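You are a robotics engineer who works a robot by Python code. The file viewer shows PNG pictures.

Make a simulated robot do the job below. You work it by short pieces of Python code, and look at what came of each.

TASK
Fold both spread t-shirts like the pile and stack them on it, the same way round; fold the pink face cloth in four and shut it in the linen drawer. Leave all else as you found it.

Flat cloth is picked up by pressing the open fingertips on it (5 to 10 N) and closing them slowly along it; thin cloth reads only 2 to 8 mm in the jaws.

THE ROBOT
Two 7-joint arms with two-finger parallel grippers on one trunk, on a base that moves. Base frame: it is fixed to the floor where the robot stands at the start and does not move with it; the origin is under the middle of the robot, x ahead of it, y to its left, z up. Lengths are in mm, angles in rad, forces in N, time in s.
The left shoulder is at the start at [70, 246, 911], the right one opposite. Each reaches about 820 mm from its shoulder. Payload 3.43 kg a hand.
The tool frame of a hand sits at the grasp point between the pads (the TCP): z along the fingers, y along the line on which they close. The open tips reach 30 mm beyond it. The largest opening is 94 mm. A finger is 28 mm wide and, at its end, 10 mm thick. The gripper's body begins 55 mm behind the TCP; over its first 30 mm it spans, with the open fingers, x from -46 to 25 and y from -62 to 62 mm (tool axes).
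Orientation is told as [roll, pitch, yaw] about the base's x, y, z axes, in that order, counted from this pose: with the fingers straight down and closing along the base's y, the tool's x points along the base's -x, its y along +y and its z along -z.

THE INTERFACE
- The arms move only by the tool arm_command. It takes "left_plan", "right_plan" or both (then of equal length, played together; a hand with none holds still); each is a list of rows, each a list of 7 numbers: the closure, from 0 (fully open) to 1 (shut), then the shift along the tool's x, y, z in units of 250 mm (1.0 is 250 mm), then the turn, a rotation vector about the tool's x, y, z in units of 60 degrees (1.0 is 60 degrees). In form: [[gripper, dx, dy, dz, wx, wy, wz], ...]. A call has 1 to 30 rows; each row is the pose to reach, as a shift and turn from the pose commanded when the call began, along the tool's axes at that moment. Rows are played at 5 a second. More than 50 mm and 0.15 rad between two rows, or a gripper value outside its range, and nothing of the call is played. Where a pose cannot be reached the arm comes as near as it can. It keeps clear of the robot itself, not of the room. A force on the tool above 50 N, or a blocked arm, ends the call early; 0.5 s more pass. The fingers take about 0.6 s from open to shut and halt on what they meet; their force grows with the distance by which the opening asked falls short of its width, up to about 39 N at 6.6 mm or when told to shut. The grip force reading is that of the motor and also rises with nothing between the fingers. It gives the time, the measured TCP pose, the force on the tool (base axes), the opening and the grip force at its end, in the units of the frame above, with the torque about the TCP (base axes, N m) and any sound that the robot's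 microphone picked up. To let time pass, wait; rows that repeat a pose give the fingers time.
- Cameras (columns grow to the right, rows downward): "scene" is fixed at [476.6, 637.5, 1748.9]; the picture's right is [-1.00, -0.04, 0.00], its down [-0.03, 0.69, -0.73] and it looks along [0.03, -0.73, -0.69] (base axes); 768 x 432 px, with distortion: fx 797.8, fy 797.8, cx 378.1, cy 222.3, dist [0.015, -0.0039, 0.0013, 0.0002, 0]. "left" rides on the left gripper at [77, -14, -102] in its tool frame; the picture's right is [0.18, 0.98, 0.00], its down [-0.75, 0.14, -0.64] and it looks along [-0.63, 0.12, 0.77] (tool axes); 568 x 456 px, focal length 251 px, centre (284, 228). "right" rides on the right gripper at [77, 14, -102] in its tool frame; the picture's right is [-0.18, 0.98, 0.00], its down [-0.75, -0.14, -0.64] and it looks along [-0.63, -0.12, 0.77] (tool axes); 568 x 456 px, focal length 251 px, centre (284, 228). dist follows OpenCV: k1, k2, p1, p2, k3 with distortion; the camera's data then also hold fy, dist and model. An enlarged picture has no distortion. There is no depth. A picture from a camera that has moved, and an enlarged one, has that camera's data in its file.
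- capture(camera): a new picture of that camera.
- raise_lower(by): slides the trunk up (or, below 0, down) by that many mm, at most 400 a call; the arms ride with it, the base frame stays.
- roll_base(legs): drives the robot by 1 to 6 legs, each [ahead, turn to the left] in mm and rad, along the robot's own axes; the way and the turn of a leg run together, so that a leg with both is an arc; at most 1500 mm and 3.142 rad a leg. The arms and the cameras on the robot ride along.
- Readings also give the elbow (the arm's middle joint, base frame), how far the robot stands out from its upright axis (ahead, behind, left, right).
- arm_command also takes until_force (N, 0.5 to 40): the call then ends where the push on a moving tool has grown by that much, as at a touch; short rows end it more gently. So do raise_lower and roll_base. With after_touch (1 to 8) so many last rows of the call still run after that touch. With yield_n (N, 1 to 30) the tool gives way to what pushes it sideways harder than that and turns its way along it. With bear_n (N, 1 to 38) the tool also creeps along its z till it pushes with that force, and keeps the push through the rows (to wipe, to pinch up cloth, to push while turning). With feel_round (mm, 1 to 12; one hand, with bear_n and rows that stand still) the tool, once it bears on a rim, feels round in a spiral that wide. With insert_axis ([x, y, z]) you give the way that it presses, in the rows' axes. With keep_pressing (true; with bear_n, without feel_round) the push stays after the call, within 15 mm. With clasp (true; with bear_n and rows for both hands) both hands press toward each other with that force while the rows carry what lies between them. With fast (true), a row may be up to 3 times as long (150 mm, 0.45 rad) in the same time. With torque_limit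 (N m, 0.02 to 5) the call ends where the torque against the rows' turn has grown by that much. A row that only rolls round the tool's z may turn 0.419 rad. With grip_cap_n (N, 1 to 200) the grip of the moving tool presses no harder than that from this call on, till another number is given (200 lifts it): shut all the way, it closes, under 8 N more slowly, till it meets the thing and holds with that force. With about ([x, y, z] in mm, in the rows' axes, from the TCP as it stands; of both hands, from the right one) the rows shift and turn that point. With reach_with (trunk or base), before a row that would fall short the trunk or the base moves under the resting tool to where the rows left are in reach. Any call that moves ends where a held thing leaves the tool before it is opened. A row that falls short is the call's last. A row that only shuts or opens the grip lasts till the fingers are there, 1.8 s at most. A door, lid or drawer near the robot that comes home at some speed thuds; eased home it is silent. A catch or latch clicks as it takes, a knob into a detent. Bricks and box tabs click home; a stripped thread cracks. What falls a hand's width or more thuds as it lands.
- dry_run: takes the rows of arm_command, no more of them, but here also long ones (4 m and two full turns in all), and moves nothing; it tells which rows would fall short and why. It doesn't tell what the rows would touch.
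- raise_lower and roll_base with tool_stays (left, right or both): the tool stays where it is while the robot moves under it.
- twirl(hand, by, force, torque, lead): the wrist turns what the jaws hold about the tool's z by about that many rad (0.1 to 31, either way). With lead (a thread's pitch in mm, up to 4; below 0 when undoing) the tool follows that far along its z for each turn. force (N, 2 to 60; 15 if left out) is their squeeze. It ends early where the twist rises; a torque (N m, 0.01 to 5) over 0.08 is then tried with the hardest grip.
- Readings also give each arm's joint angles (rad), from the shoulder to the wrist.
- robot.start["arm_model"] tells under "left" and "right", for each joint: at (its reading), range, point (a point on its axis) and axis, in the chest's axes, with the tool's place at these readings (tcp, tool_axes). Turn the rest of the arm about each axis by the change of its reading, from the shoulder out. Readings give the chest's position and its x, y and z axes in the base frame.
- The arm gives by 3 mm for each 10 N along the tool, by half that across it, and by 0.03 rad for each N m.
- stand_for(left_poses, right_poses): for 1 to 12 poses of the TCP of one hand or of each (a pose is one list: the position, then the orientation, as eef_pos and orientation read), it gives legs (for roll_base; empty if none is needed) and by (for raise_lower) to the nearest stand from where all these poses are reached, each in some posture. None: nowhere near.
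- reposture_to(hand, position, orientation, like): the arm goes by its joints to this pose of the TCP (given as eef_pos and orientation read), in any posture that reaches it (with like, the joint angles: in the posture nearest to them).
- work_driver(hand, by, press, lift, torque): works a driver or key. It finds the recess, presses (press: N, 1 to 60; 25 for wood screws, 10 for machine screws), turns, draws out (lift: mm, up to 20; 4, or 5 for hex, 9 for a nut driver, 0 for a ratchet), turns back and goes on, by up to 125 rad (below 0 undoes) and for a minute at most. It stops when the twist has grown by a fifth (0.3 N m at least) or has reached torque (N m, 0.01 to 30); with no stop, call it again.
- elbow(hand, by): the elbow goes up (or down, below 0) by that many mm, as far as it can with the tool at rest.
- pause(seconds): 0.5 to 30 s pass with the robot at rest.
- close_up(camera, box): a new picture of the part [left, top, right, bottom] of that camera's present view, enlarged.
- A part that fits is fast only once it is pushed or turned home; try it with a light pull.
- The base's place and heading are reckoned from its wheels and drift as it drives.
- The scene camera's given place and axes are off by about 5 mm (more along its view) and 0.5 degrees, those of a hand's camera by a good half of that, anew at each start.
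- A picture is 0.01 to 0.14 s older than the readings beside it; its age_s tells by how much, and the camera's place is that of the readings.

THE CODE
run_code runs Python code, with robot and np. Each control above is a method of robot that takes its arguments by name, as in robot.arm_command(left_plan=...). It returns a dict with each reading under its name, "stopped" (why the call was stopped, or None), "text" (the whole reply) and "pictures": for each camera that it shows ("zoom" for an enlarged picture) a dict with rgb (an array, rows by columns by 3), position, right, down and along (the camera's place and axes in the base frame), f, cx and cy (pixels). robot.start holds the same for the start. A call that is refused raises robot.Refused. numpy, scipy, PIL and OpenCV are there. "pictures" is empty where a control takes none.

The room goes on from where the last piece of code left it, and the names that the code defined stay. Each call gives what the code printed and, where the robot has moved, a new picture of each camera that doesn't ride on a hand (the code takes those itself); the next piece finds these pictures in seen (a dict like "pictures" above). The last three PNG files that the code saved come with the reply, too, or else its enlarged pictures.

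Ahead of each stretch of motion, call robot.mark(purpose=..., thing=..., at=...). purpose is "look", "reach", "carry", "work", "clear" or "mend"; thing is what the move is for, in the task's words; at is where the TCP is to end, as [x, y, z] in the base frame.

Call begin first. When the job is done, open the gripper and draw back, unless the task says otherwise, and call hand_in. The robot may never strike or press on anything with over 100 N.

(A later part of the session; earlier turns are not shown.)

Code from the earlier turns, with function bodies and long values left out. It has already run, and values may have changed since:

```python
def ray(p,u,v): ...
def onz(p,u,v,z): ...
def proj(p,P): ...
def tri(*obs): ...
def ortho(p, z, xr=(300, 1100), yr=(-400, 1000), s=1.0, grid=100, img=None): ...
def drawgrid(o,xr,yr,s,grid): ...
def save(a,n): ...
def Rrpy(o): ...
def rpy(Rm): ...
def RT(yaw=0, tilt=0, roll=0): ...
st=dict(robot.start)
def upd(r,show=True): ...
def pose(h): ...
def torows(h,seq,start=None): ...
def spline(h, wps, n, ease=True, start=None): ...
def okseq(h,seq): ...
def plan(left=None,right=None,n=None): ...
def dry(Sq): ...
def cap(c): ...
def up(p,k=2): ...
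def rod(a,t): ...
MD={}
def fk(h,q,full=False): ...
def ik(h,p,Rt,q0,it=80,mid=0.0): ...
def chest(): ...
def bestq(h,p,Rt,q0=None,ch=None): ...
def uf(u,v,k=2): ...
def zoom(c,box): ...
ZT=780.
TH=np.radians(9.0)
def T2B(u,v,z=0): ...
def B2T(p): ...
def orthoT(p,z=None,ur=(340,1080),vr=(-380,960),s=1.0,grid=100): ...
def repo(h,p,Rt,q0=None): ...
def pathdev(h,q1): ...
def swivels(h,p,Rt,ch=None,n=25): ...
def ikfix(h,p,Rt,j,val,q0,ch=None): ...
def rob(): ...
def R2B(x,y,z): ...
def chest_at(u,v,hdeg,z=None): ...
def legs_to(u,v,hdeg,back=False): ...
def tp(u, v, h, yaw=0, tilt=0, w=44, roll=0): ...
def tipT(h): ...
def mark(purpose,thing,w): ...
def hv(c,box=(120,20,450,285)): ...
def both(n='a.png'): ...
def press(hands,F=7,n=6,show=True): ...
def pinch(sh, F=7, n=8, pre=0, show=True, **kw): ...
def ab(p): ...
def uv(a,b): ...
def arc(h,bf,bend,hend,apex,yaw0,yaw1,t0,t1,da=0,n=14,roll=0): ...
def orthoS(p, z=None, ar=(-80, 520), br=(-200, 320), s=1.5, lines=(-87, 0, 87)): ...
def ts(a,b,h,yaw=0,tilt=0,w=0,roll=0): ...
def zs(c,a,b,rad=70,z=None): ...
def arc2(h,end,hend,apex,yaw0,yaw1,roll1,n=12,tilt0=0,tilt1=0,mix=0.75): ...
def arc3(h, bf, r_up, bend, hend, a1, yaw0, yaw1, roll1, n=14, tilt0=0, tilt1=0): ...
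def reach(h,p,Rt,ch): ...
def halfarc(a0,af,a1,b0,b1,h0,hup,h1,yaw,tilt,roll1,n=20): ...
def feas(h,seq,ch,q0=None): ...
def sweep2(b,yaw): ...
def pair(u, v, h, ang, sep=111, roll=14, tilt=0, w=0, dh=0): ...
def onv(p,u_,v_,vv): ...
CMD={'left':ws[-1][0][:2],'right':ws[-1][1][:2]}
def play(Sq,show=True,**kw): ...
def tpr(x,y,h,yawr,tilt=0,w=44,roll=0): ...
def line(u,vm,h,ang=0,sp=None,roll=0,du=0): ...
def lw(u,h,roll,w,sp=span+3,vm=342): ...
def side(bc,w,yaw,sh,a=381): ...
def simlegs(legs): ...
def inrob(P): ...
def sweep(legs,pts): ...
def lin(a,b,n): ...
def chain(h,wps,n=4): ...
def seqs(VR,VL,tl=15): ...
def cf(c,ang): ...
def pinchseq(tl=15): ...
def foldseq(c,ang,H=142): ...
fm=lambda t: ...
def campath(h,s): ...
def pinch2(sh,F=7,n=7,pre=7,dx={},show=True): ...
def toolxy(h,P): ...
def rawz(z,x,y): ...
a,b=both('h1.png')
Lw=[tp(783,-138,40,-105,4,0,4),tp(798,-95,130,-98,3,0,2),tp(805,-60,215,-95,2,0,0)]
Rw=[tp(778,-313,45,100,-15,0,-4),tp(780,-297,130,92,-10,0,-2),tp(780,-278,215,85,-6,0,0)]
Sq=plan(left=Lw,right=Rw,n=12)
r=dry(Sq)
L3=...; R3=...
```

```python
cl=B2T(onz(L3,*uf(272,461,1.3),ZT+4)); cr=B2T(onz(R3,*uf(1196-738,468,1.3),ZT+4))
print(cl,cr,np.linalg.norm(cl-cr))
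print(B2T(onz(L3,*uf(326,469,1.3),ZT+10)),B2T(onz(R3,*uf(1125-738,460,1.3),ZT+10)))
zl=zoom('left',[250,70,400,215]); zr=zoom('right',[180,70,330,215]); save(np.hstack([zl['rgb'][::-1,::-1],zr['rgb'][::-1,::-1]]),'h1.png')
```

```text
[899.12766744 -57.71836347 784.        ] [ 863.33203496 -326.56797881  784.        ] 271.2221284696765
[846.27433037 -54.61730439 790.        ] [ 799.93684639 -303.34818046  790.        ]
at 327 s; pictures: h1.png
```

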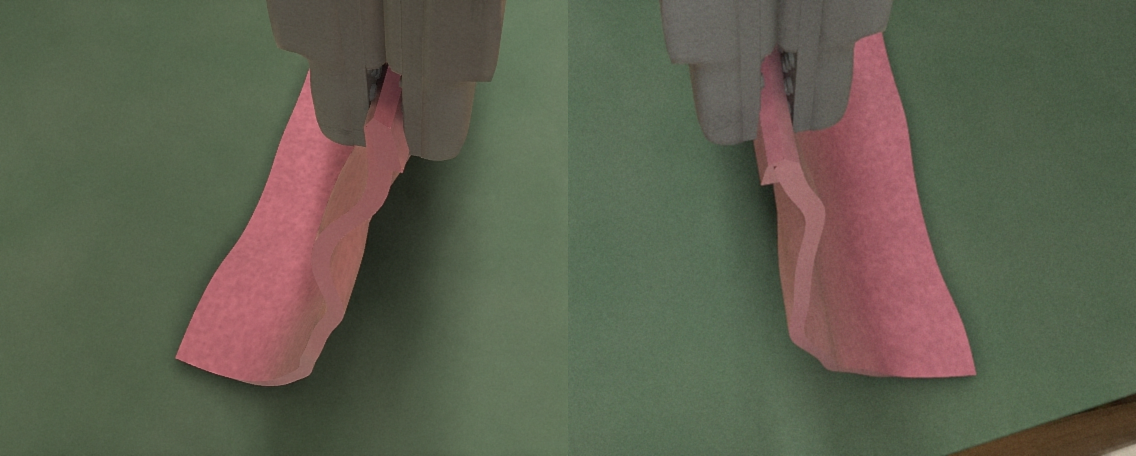

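```python
pts={'lt':inrob(pose('left')[0]),'rt':inrob(pose('right')[0]),'le':inrob(st['left_elbow']),'re':inrob(st['right_elbow'])}
legs=[[-90,float(np.radians(32))]]
sweep(legs,pts)
def two(c,ang,x,h,roll=0,sep=236,w=0,tilt=0,y=0):
    f=cf(c,ang); return tp(*f(x,y+sep/2),h,ang-90,tilt,w,roll),tp(*f(x,y-sep/2),h,ang+90,tilt,w,-roll)
def foldseq(c,ang,H=142):
    f=cf(c,ang)
    W=[two(c,ang,80,215),two(c,ang,-H-20,285,12),two(c,ang,-H+60,205),two(c,ang,50,85),two(c,ang,-H+38,5,15),two(c,ang,-H-20,20,15)]
    Lw=[w[0] for w in W]+[tp(*f(-40,0),100,ang-150),tp(*f(-20,-H+20),0,ang-180),tp(*f(-20,0),110,ang-180,0,0,5),tp(*f(-20,H-38),8,ang-180,0,0,12),tp(*f(-20,H+10),20,ang-180,0,0,12)]
    Rw=[w[1] for w in W]+[tp(*f(-160,-H),100,ang+30),tp(*f(-124,-H+20),0,ang),tp(*f(-124,0),110,ang,0,0,-5),tp(*f(-124,H-38),8,ang,0,0,-12),tp(*f(-124,H+10),20,ang,0,0,-12)]
    return chain('left',Lw,2),chain('right',Rw,2)
for (u,v,hd_) in [(171,178,3.4),(171,175,8)]:
  for c,ang in [((745,190),20),((745,200),28),((760,220),25)]:
    Lq,Rq=foldseq(c,ang); ch=chest_at(u,v,hd_,1100)
    print('    ',hd_,c,ang,'f1',fm(feas('left',Lq[:11],ch)),fm(feas('right',Rq[:11],ch)),'all',fm(feas('left',Lq,ch)),fm(feas('right',Rq,ch)))
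```

```text
[216. 174.] -12.6 {'lt': [806.0, 116.0], 'rt': [841.0, -97.0], 'le': [613.0, 397.0], 're': [504.0, -120.0]}
[172. 178.] 3.4 {'lt': [755.0, 284.0], 'rt': [847.0, 89.0], 'le': [491.0, 501.0], 're': [529.0, -26.0]}
     3.4 (745, 190) 20 f1 (0.0, 4, 0.36) (17.2, 4, 0.0) all (807.5, 2, 0.0) (17.2, 4, 0.0)
     3.4 (745, 200) 28 f1 (0.0, 4, 0.41) (49.5, 1, 0.31) all (913.3, 2, 0.0) (49.5, 2, 0.3)
     3.4 (760, 220) 25 f1 (0.0, 4, 0.38) (67.9, 4, 0.16) all (739.1, 2, 0.0) (67.9, 4, 0.16)
     8 (745, 190) 20 f1 (0.0, 4, 0.42) (0.0, 4, 0.26) all (199.7, 2, 0.04) (0.0, 4, 0.26)
     8 (745, 200) 28 f1 (0.0, 4, 0.47) (23.3, 1, 0.28) all (197.2, 2, 0.03) (23.3, 1, 0.28)
     8 (760, 220) 25 f1 (0.0, 4, 0.45) (43.9, 1, 0.27) all (176.9, 2, 0.05) (43.9, 1, 0.27)
at 327 s; pictures: none, as the robot has not moved
```

```python
def feas2(h,seq,ch,q0=None):
    c,A=ch; q=np.array(st[h+'_joint angles'] if q0 is None else q0); out=[]
    lo,hi=MD[h]['rg'].T
    for p,Rt,g in seq:
        q,e,pts=ik(h,A.T@(np.array(p)-c),A.T@Rt,q,it=40,mid=0.1); m=np.minimum(q-lo,hi-q); out.append(f"{e:.0f}/{np.argmin(m)+1}:{m.min():.2f}")
    return ' '.join(out)
for (u,v,hd_),c,ang in [((171,178,4),(735,195),15),((171,178,4),(735,230),15),((171,178,4),(735,230),5)]:
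    Lq,Rq=foldseq(c,ang); ch=chest_at(u,v,hd_,1100)
    print(c,ang); print(' L',feas2('left',Lq,ch)); print(' R',feas2('right',Rq,ch))
```

```text
(735, 195) 15
 L 0/2:0.66 0/1:0.74 0/4:0.46 0/4:0.57 0/4:0.73 0/2:0.87 0/2:0.75 0/4:0.78 0/4:0.46 0/4:0.38 0/4:0.29 0/4:0.66 0/2:0.52 0/2:0.27 220/2:0.00 443/2:0.00 474/2:0.00 468/2:0.00 471/2:0.00 512/2:0.00 582/2:0.00
 R 0/2:0.42 0/1:0.61 0/4:0.43 0/4:0.60 0/1:0.80 0/2:0.89 0/2:0.67 0/4:0.90 0/4:0.48 0/4:0.36 0/4:0.25 0/4:0.32 0/4:0.43 0/4:0.51 0/4:0.63 0/4:0.61 0/4:0.68 0/2:0.50 0/2:0.30 0/2:0.25 0/2:0.20
(735, 230) 15
 L 0/2:0.74 0/1:0.73 0/4:0.40 0/4:0.52 0/4:0.68 0/4:0.90 0/2:0.84 0/4:0.74 0/4:0.41 0/4:0.32 0/4:0.23 0/4:0.59 0/2:0.62 0/2:0.39 0/2:0.01 0/2:0.42 0/2:0.68 0/2:0.88 0/4:0.86 0/4:0.81 0/4:0.77
 R 5/2:0.30 0/1:0.60 0/1:0.45 0/4:0.64 0/1:0.80 0/2:0.79 0/2:0.57 0/2:0.84 0/4:0.52 0/4:0.40 0/4:0.29 0/4:0.36 0/4:0.47 0/4:0.55 0/4:0.67 0/4:0.68 0/2:0.61 0/2:0.40 0/2:0.20 0/2:0.16 0/2:0.09
(735, 230) 5
 L 0/2:0.62 0/1:0.77 0/4:0.40 0/4:0.54 0/4:0.74 0/2:0.93 0/2:0.76 0/4:0.81 0/4:0.43 0/4:0.32 0/4:0.21 0/4:0.58 0/2:0.64 0/2:0.42 0/2:0.14 0/2:0.45 0/2:0.69 0/2:0.87 0/4:0.97 0/4:0.95 0/4:0.93
 R 0/2:0.46 0/1:0.60 0/4:0.44 0/4:0.59 0/4:0.79 0/2:0.84 0/2:0.67 0/4:0.86 0/4:0.47 0/4:0.36 0/4:0.25 0/4:0.31 0/4:0.39 0/4:0.48 0/4:0.60 0/4:0.68 0/2:0.54 0/2:0.32 0/2:0.12 0/2:0.05 24/2:0.00
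at 327 s; pictures: none, as the robot has not moved
```

```python
robot.mark(purpose='carry',thing='pink face cloth',at=[float(x) for x in T2B(847,89,1020)])
r=robot.roll_base(legs=legs); upd(r); CMD.clear()
o,hd=rob(); print(B2T(o),np.degrees(hd-TH),tipT('left'),tipT('right'))
L3=cap('left'); R3=cap('right')
save(np.hstack([up(L3,1.3),up(R3,1.3)]),'h1.png')
```

```text
t 329.6 stopped: None
  left [702.5, 400.9, 1020.3] [ -0.3  -2.1 -53.9] F [-0.3, -0.2, -0.3] w 4.2 gf 39.2 el [409.0, 575.0, 1207.0]
  right [824.1, 222.6, 1020.5] [1.000e-01 6.200e+00 1.259e+02] F [-0.2, -0.7, -0.7] w 4.2 gf 38.9 el [529.0, 60.0, 1195.0]
[170.21046913 181.00164695   0.        ] 3.261296815799617 [756.9 285.  210.3] [850.2  88.  210.7]
at 330 s; pictures: scene, h1.png
```

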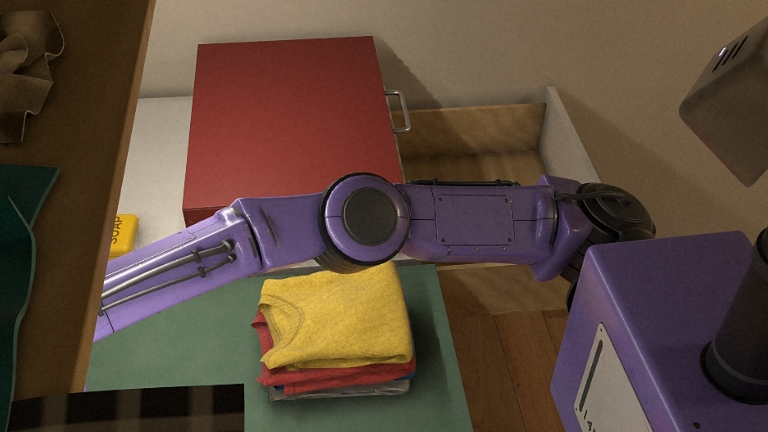

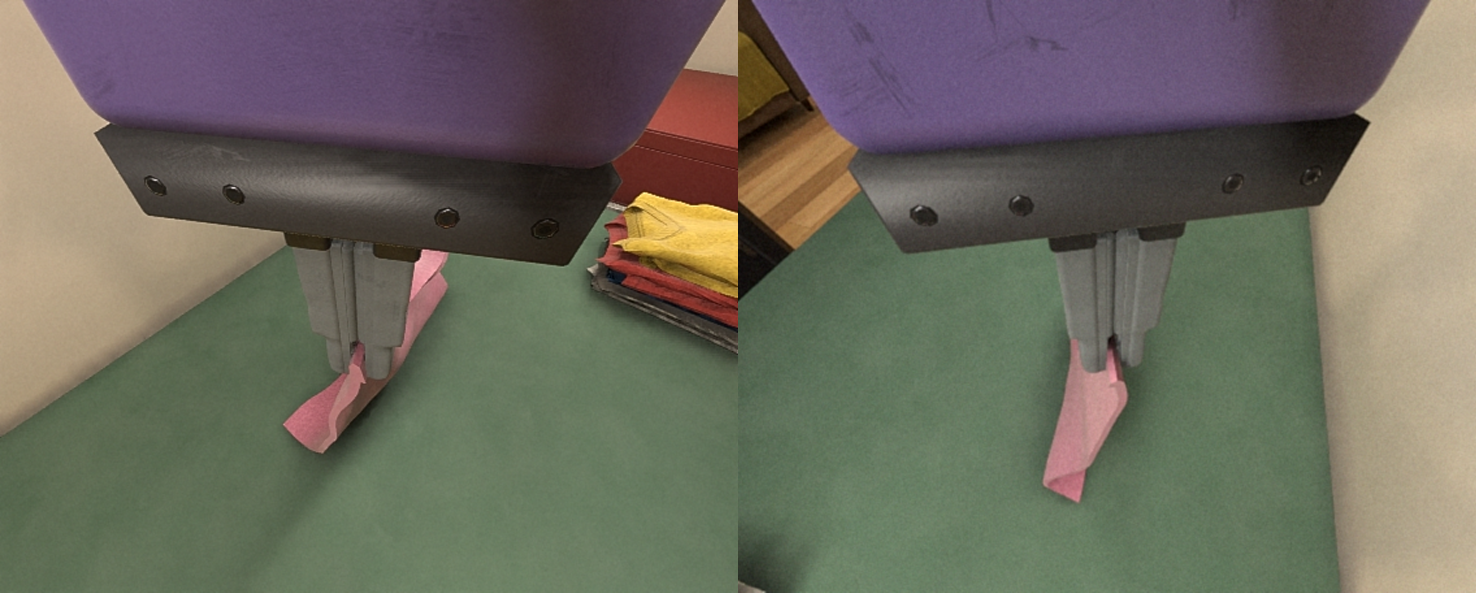

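```python
CC=(735,235); AN=10
W=[two((690,200),17,0,225,8,228),two(CC,AN,-162,288,12,238)]
Sq=plan(left=[w[0] for w in W],right=[w[1] for w in W],n=13)
r=dry(Sq); print(r['text'][:300])
if 'every row' in r['text']:
    mark('carry','pink face cloth',W[-1][1]); play(Sq); print(tipT('left'),tipT('right'))
    r=robot.pause(seconds=0.5) if False else None
    L3=cap('left'); R3=cap('right')
    save(np.hstack([up(L3,1.3),up(R3,1.3)]),'h1.png')
```

```text
dry 13 : every row is in reach
every row is in reach
t 332.6 stopped: None
  left [491.0, 403.8, 1099.5] [ 11.9   0.  -70.6] F [-0.1, -1.1, -0.4] w 4.2 gf 39.0 el [279.0, 677.0, 1272.0]
  right [568.5, 179.4, 1099.5] [-12.   -0.2 109.3] F [0.0, 1.2, -0.8] w 4.2 gf 39.2 el [406.0, -141.0, 1339.0]
  > left joints allow a turn about the tool's z of: [4.189, -2.967]
  > right joints allow a turn about the tool's z of: [3.491, -3.84]
[554.2 323.1 290.1] [595.7  89.5 290.2]
at 334 s; pictures: scene, h1.png
```

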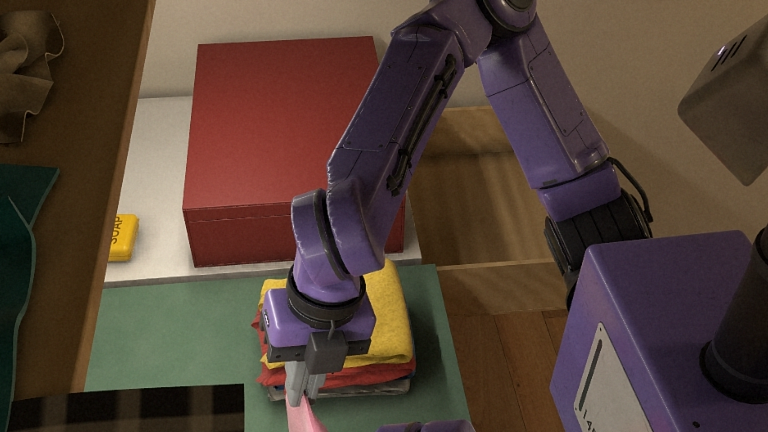

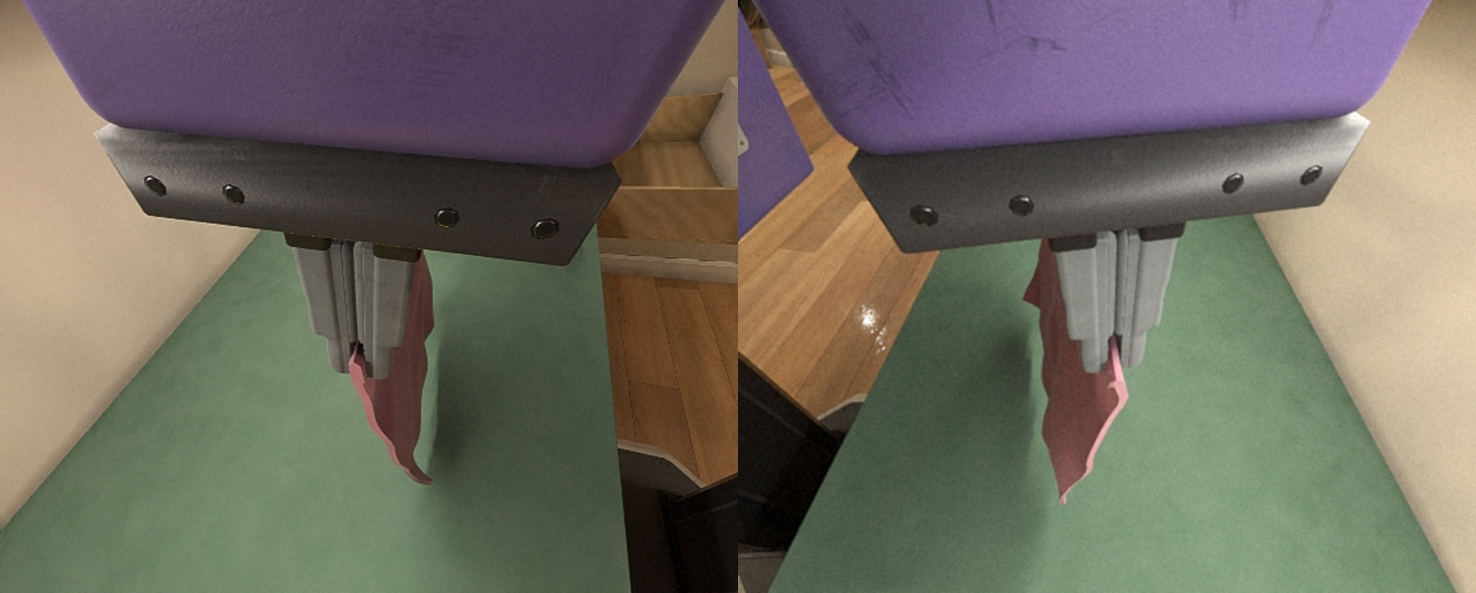

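```python
W=[two(CC,AN,-135,255,9,236),two(CC,AN,-78,205,5,235),two(CC,AN,-15,148,2,235),two(CC,AN,48,92,0,235)]
Sq=plan(left=[w[0] for w in W],right=[w[1] for w in W],n=14)
r=dry(Sq); print(r['text'][:300])
if 'every row' in r['text']:
    mark('work','pink face cloth',W[-1][1]); play(Sq); print(tipT('left'),tipT('right'))
    L3=cap('left'); R3=cap('right')
    save(np.hstack([up(L3,1.3),up(R3,1.3)]),'h1.png')
    a=orthoT(R3,ZT+4,(520,880),(20,440),1.7,50); b=orthoT(L3,ZT+4,(520,880),(20,440),1.7,50)
    save(np.hstack([b,a]),'h2.png')
```

```text
dry 14 : every row is in reach
every row is in reach
t 340.1 stopped: None
  left [697.5, 473.3, 902.2] [  0.3   0.1 -71.2] F [0.4, -1.0, -0.4] w 4.1 gf 38.7 el [399.0, 618.0, 1147.0]
  right [773.7, 250.0, 901.7] [-1.000e-01  1.000e-01  1.087e+02] F [0.5, 0.6, 0.7] w 4.2 gf 38.9 el [539.0, 29.0, 1185.0]
  > left joints allow a turn about the tool's z of: [2.967, -4.014]
  > right joints allow a turn about the tool's z of: [4.189, -2.618]
[763.1 358.4  92.2] [803.4 125.8  91.7]
at 340 s; pictures: scene, h1.png, h2.png
```

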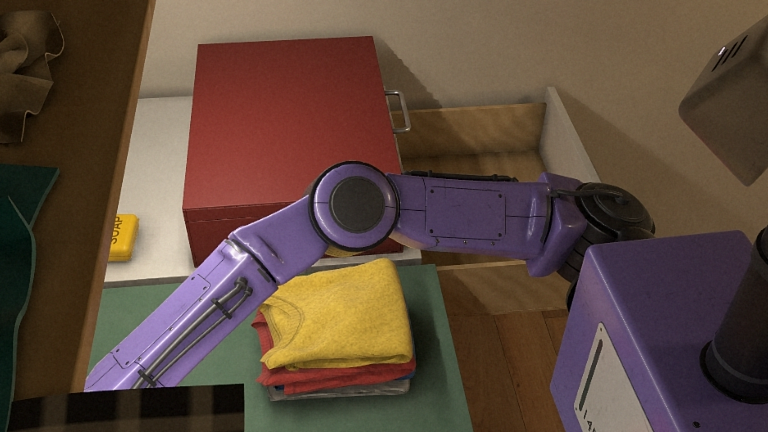

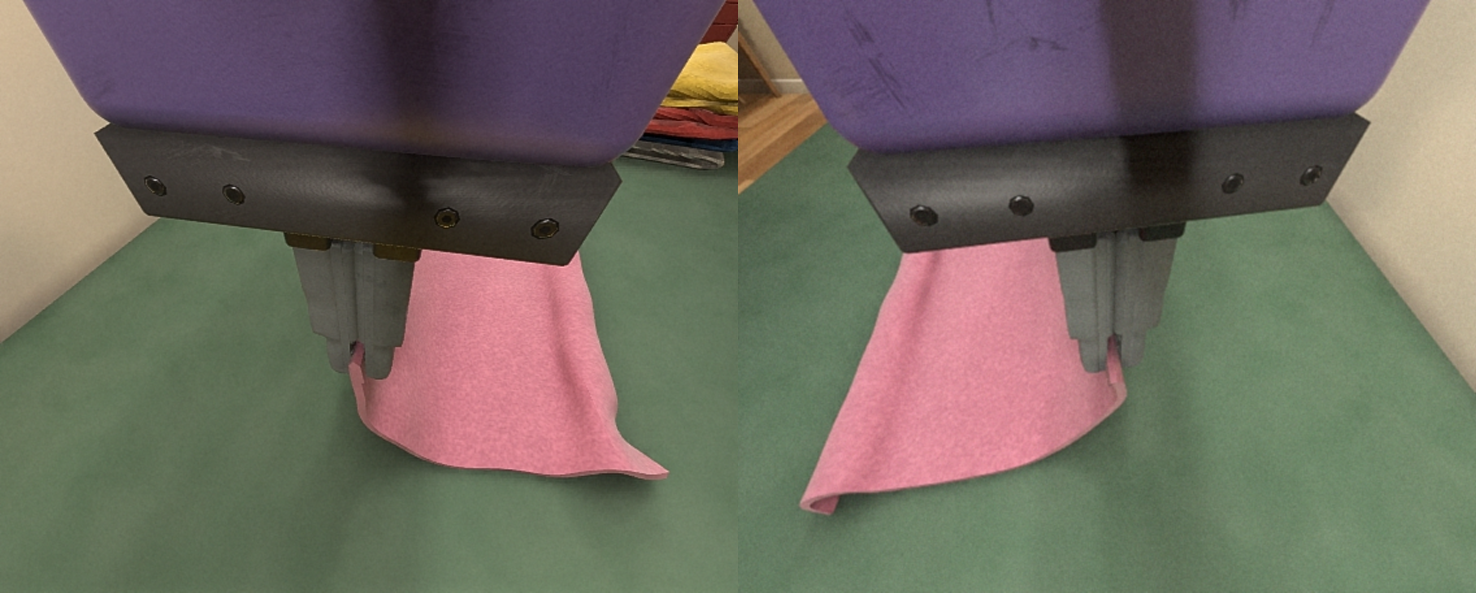

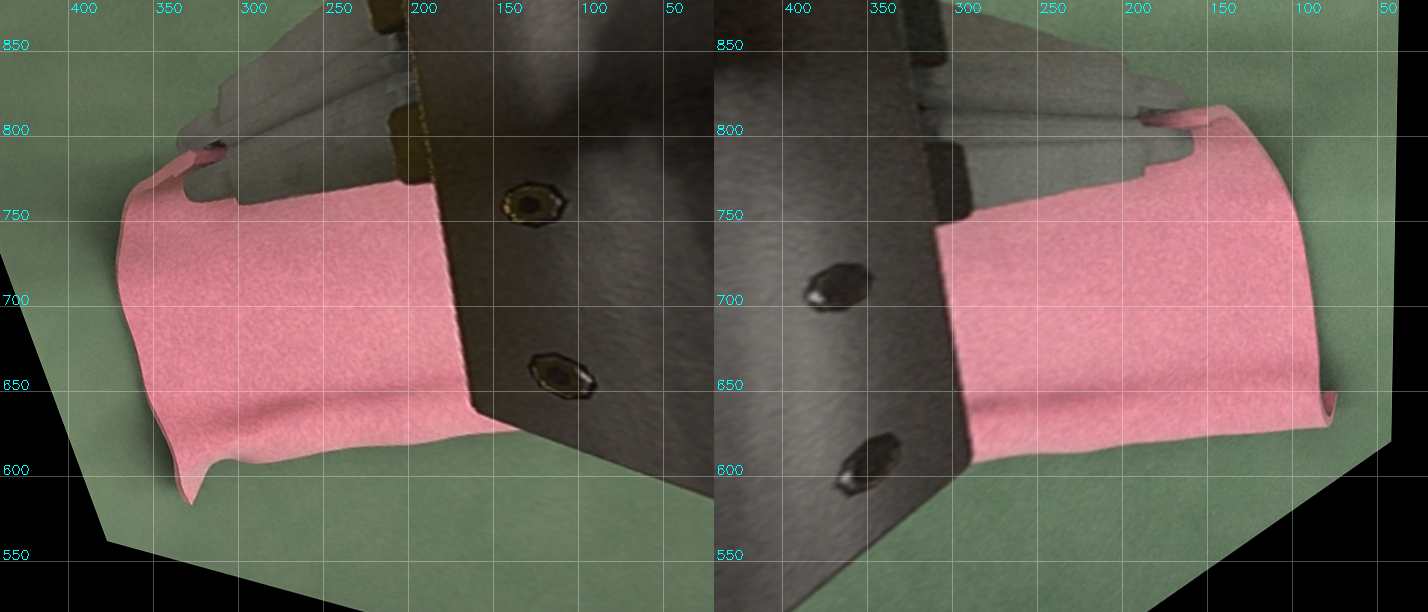

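```python
W=[two(CC,AN,92,114,3,235)]
Sq=plan(left=[w[0] for w in W],right=[w[1] for w in W],n=6)
r=dry(Sq); print(r['text'][:300])
def look2(ur=(560,920),vr=(20,440)):
    global L3,R3
    L3=cap('left'); R3=cap('right')
    save(np.hstack([up(L3,1.3),up(R3,1.3)]),'h1.png')
    a=orthoT(R3,ZT+4,ur,vr,1.7,50); b=orthoT(L3,ZT+4,ur,vr,1.7,50)
    save(np.hstack([b,a]),'h2.png')
if 'every row' in r['text']:
    mark('work','pink face cloth',W[-1][1]); play(Sq); print(tipT('left'),tipT('right'))
    look2()
```

```text
dry 6 : every row is in reach
every row is in reach
t 341.9 stopped: None
  left [736.3, 487.2, 924.0] [  2.7  -0.2 -71.1] F [-0.7, -0.3, -0.2] w 4.1 gf 39.4 el [412.0, 596.0, 1147.0]
  right [812.7, 265.4, 924.2] [ -2.8   0.3 109. ] F [0.0, -0.6, -0.5] w 4.2 gf 39.1 el [534.0, 68.0, 1160.0]
  > left joints allow a turn about the tool's z of: [2.793, -4.014]
  > right joints allow a turn about the tool's z of: [4.014, -2.443]
[804.9 366.2 114. ] [845.7 135.1 114.2]
at 342 s; pictures: scene, h1.png, h2.png
```

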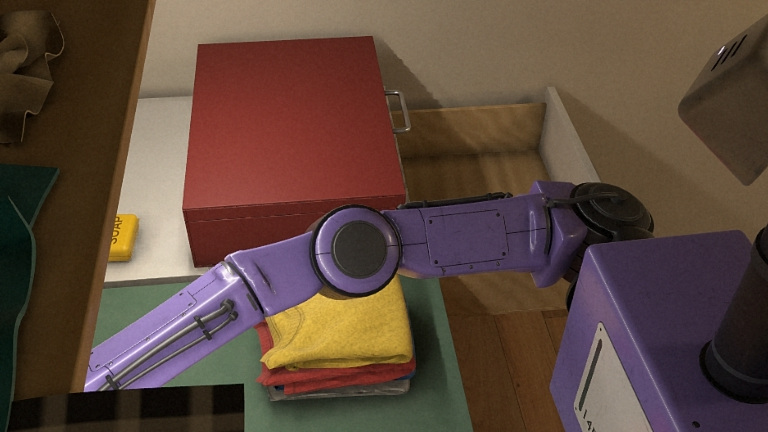

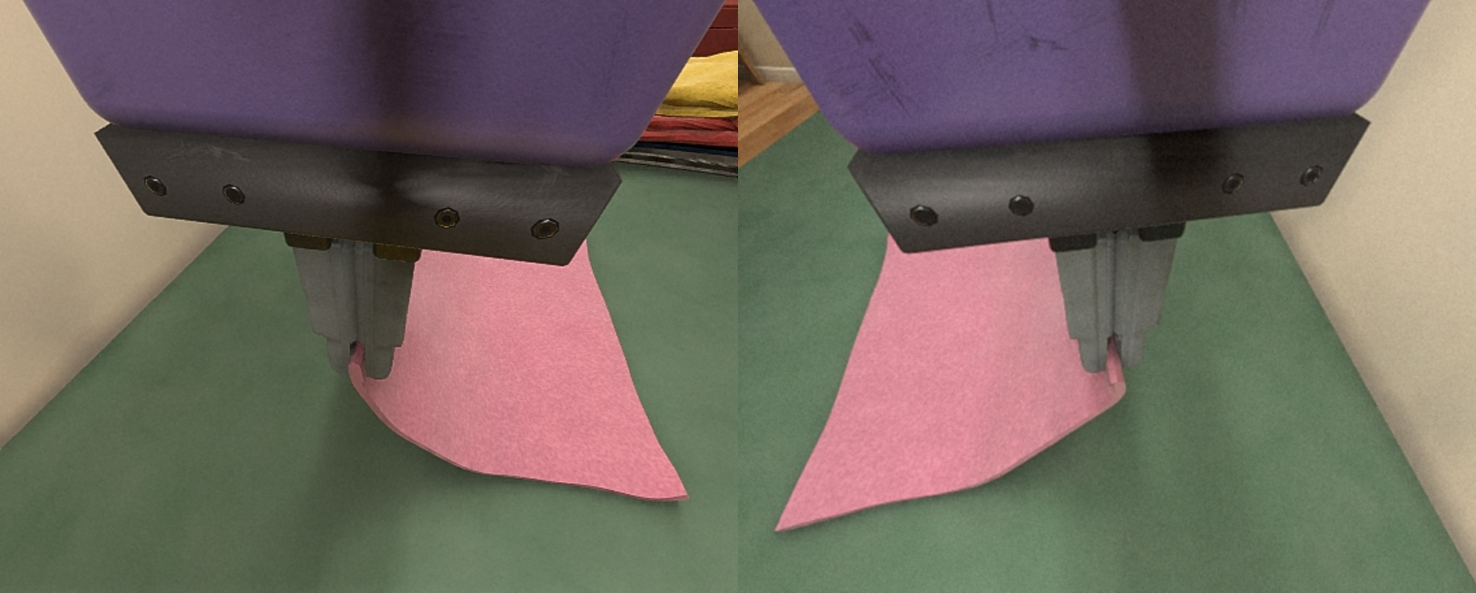

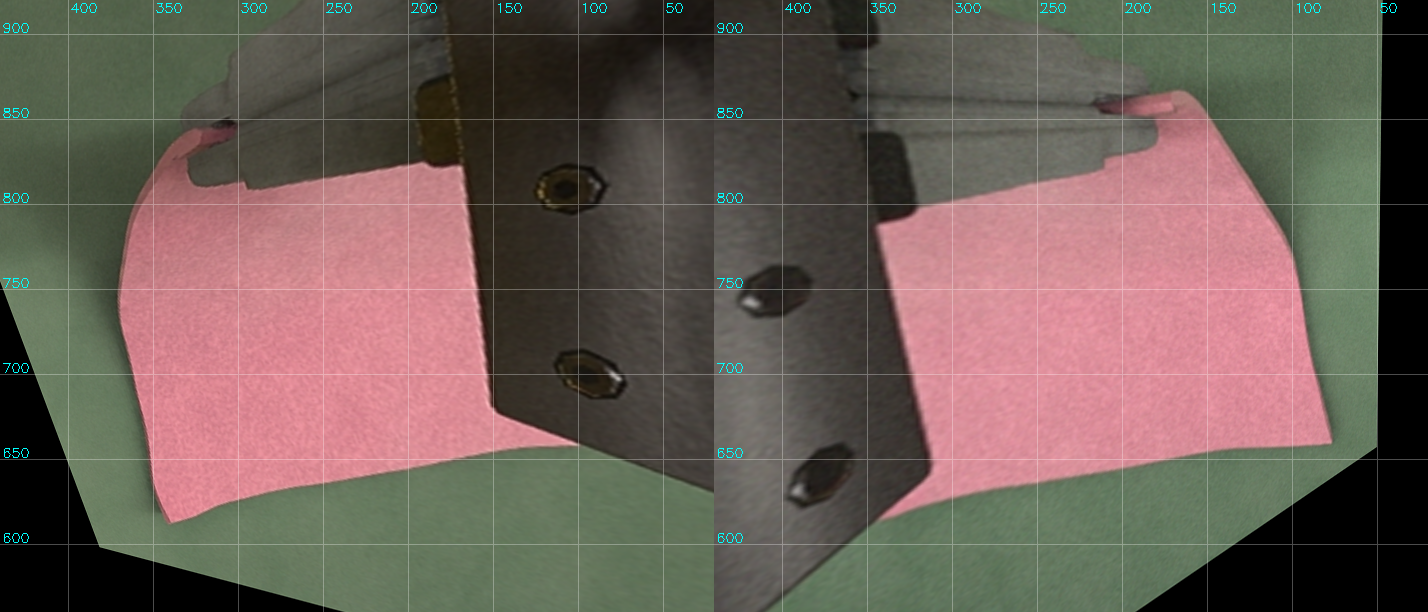

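```python
W=[two(CC,AN,58,110,4,235,y=-2),two(CC,AN,18,101,6,235,y=-4),two(CC,AN,-20,79,8,235,y=-5),two(CC,AN,-48,47,9,236,y=-5),two(CC,AN,-61,20,10,237,y=-6)]
Sq=plan(left=[w[0] for w in W],right=[w[1] for w in W],n=13)
r=dry(Sq); print(r['text'][:300])
if 'every row' in r['text']:
    mark('work','pink face cloth',W[-1][1]); play(Sq); print(tipT('left'),tipT('right'))
    look2()
    a,b=both('h3.png')
```

```text
dry 13 : every row is in reach
every row is in reach
t 345.4 stopped: None
  left [589.9, 432.0, 831.5] [ 10.1   0.1 -71.1] F [-0.5, -0.9, 0.6] w 4.2 gf 39.1 el [363.0, 666.0, 1139.0]
  right [667.7, 208.1, 831.4] [ -9.9  -0.3 109. ] F [0.2, 0.4, 0.0] w 4.2 gf 39.3 el [524.0, -32.0, 1238.0]
  > left joints allow a turn about the tool's z of: [3.142, -2.793]
  > right joints allow a turn about the tool's z of: [3.84, -2.793]
[655.4 335.4  22. ] [697.1 102.1  21.8]
at 345 s; pictures: scene, h1.png, h2.png, h3.png
```

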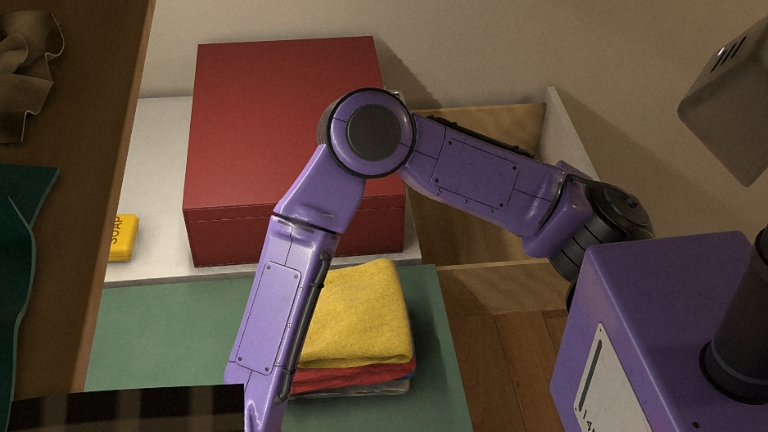

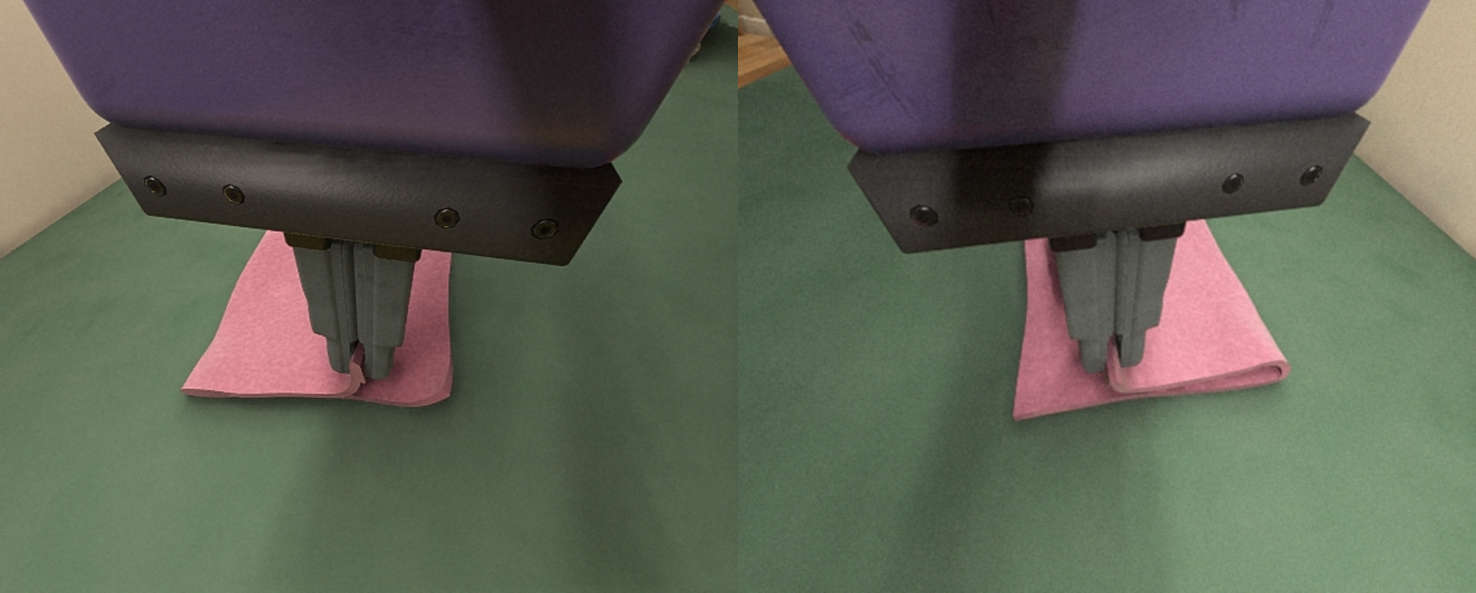

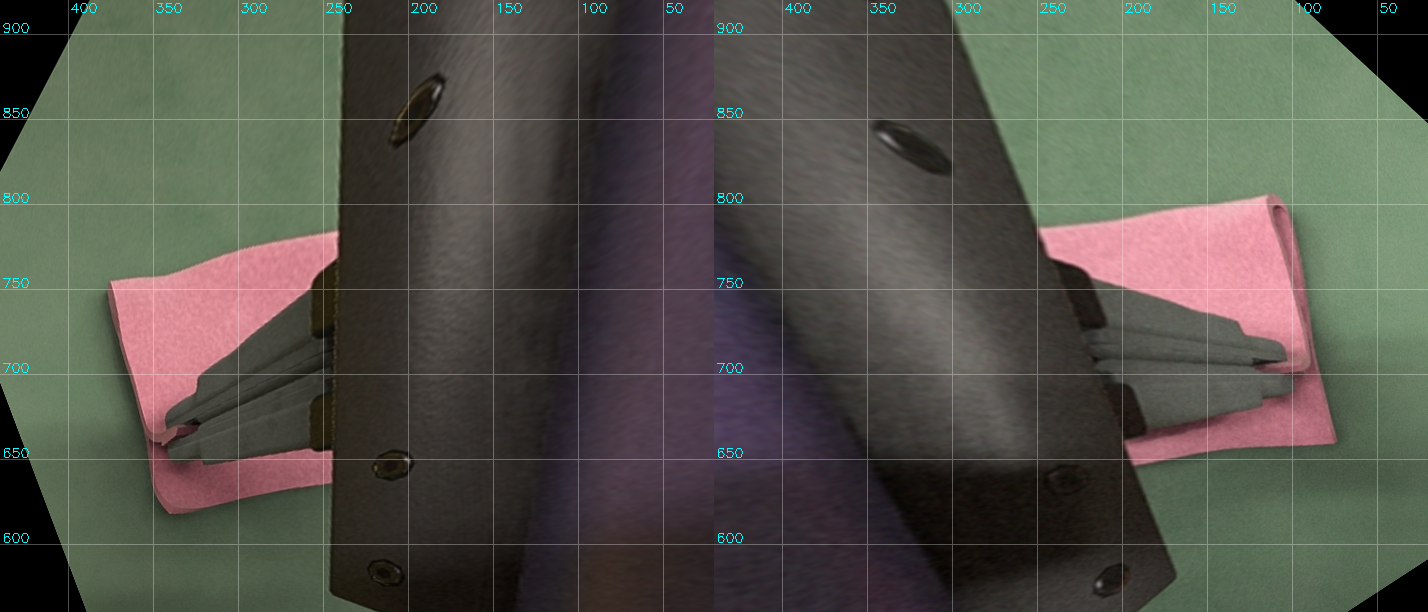

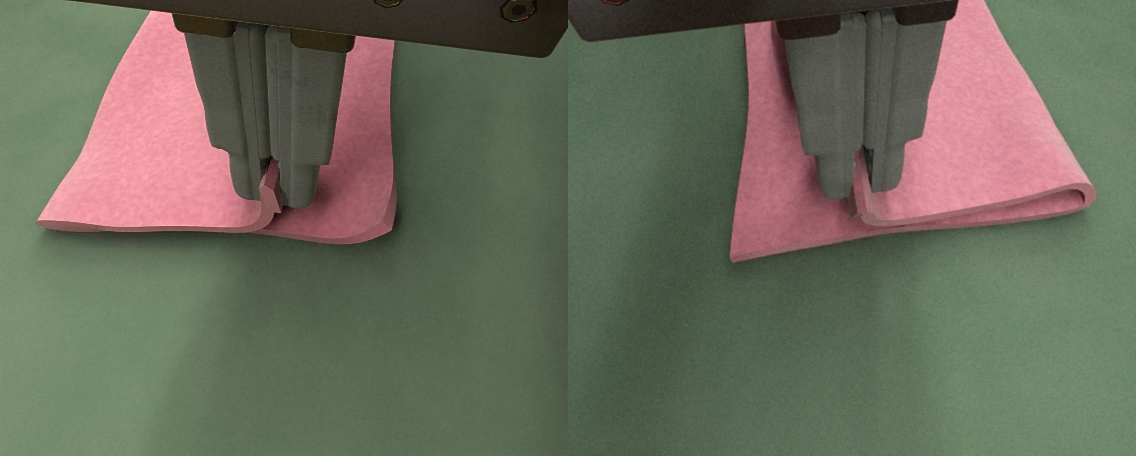

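```python
Wd=[two(CC,AN,-62,13,8,237,y=-6),two(CC,AN,-62,9,6,237,y=-6),two(CC,AN,-66,9,4,237,14,y=-6),two(CC,AN,-74,10,2,237,30,y=-6),two(CC,AN,-82,11,0,237,42,y=-6)]
Sq={'left':[w[0] for w in Wd],'right':[w[1] for w in Wd]}
r=dry(Sq)
if 'every row' in r['text']:
    mark('work','pink face cloth',Wd[-1][1]); play(Sq); print(tipT('left'),tipT('right'))
    a,b=both('h3.png')
```

```text
dry 5 : every row is in reach
t 347.1 stopped: None
  left [575.3, 427.0, 820.8] [  0.   0. -71.] F [0.7, 0.5, -0.2] w 41.7 gf 0.3 el [367.0, 662.0, 1129.0]
  right [652.3, 202.7, 821.1] [-1.00e-01  0.00e+00  1.09e+02] F [0.8, -0.2, 0.3] w 42.3 gf 0.1 el [532.0, -32.1, 1219.0]
  > left joints allow a turn about the tool's z of: [3.142, -4.014]
  > right joints allow a turn about the tool's z of: [3.665, -2.793]
[635.  331.7  10.8] [676.   98.2  11.1]
at 347 s; pictures: scene, h3.png
```

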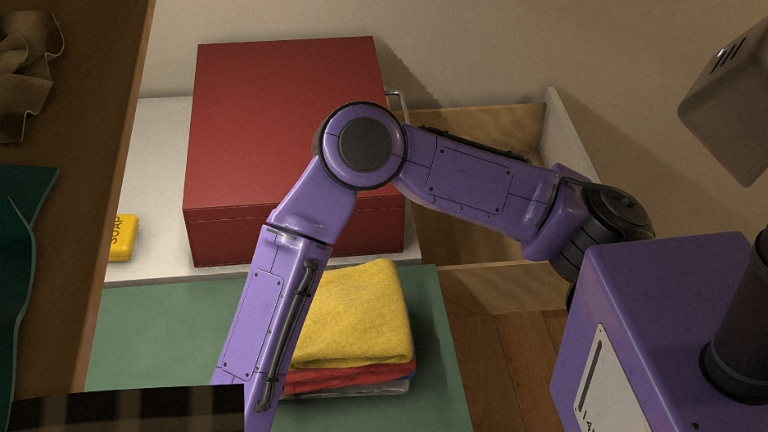

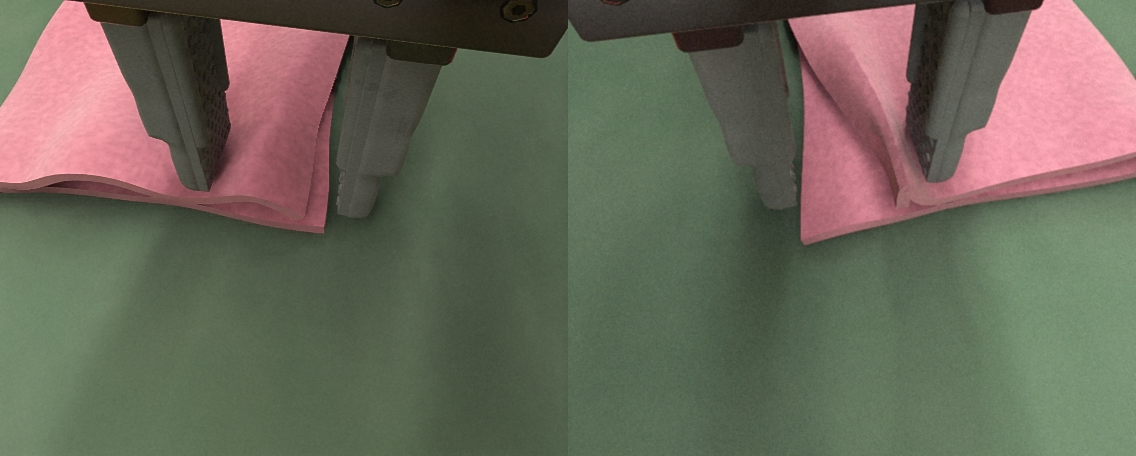

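```python
z=zoom('right',[215,115,345,225]); save(z['rgb'][::-1,::-1],'h1.png')
look2((590,860),(40,420)); save(z['rgb'][::-1,::-1],'h3.png')
```

```text
at 347 s; pictures: h1.png, h2.png, h3.png
```

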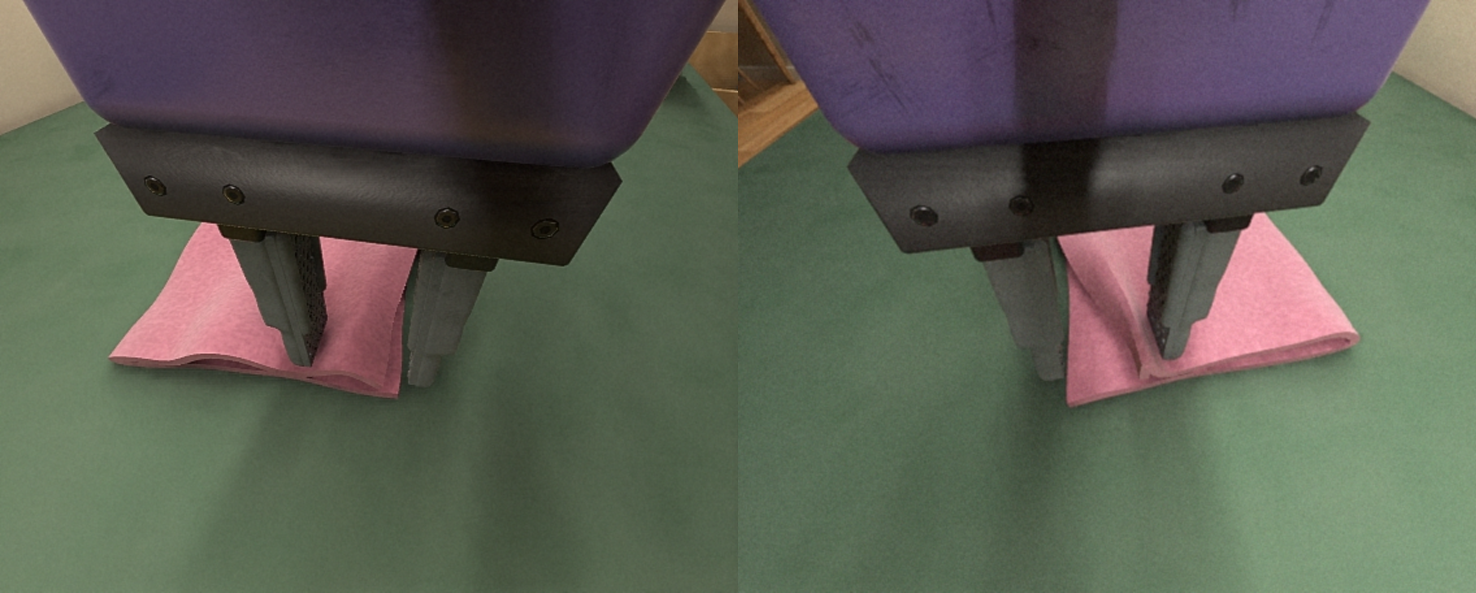

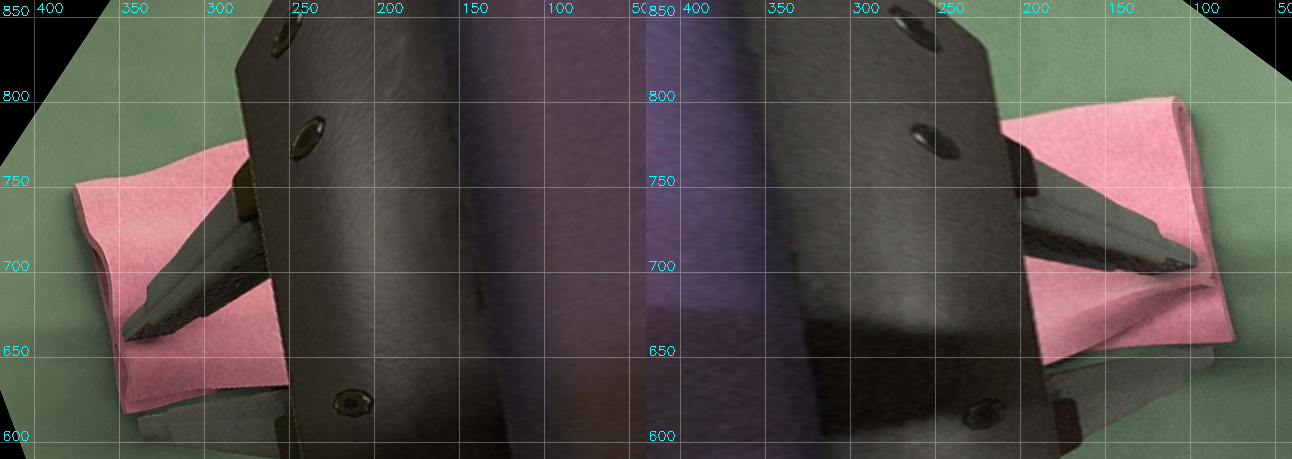

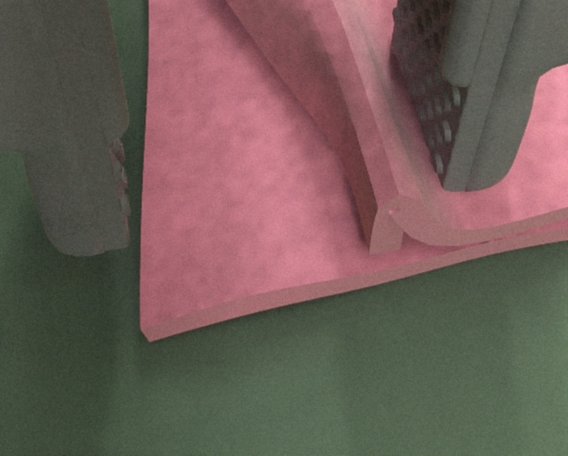

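```python
Wd=[two(CC,AN,-82,22,0,237,42,y=-6),two(CC,AN,-80,36,0,230,42,y=-6)]
Sq={'left':[w[0] for w in Wd],'right':[w[1] for w in Wd]}
mark('clear','pink face cloth',Wd[-1][1]); play(Sq,show=False); print(tipT('left'),tipT('right'))
look2((590,860),(40,420)); a,b=both('h3.png')
```

```text
[637.8 328.6  35.8] [677.6 101.8  35.5]
at 348 s; pictures: scene, h1.png, h2.png, h3.png
```

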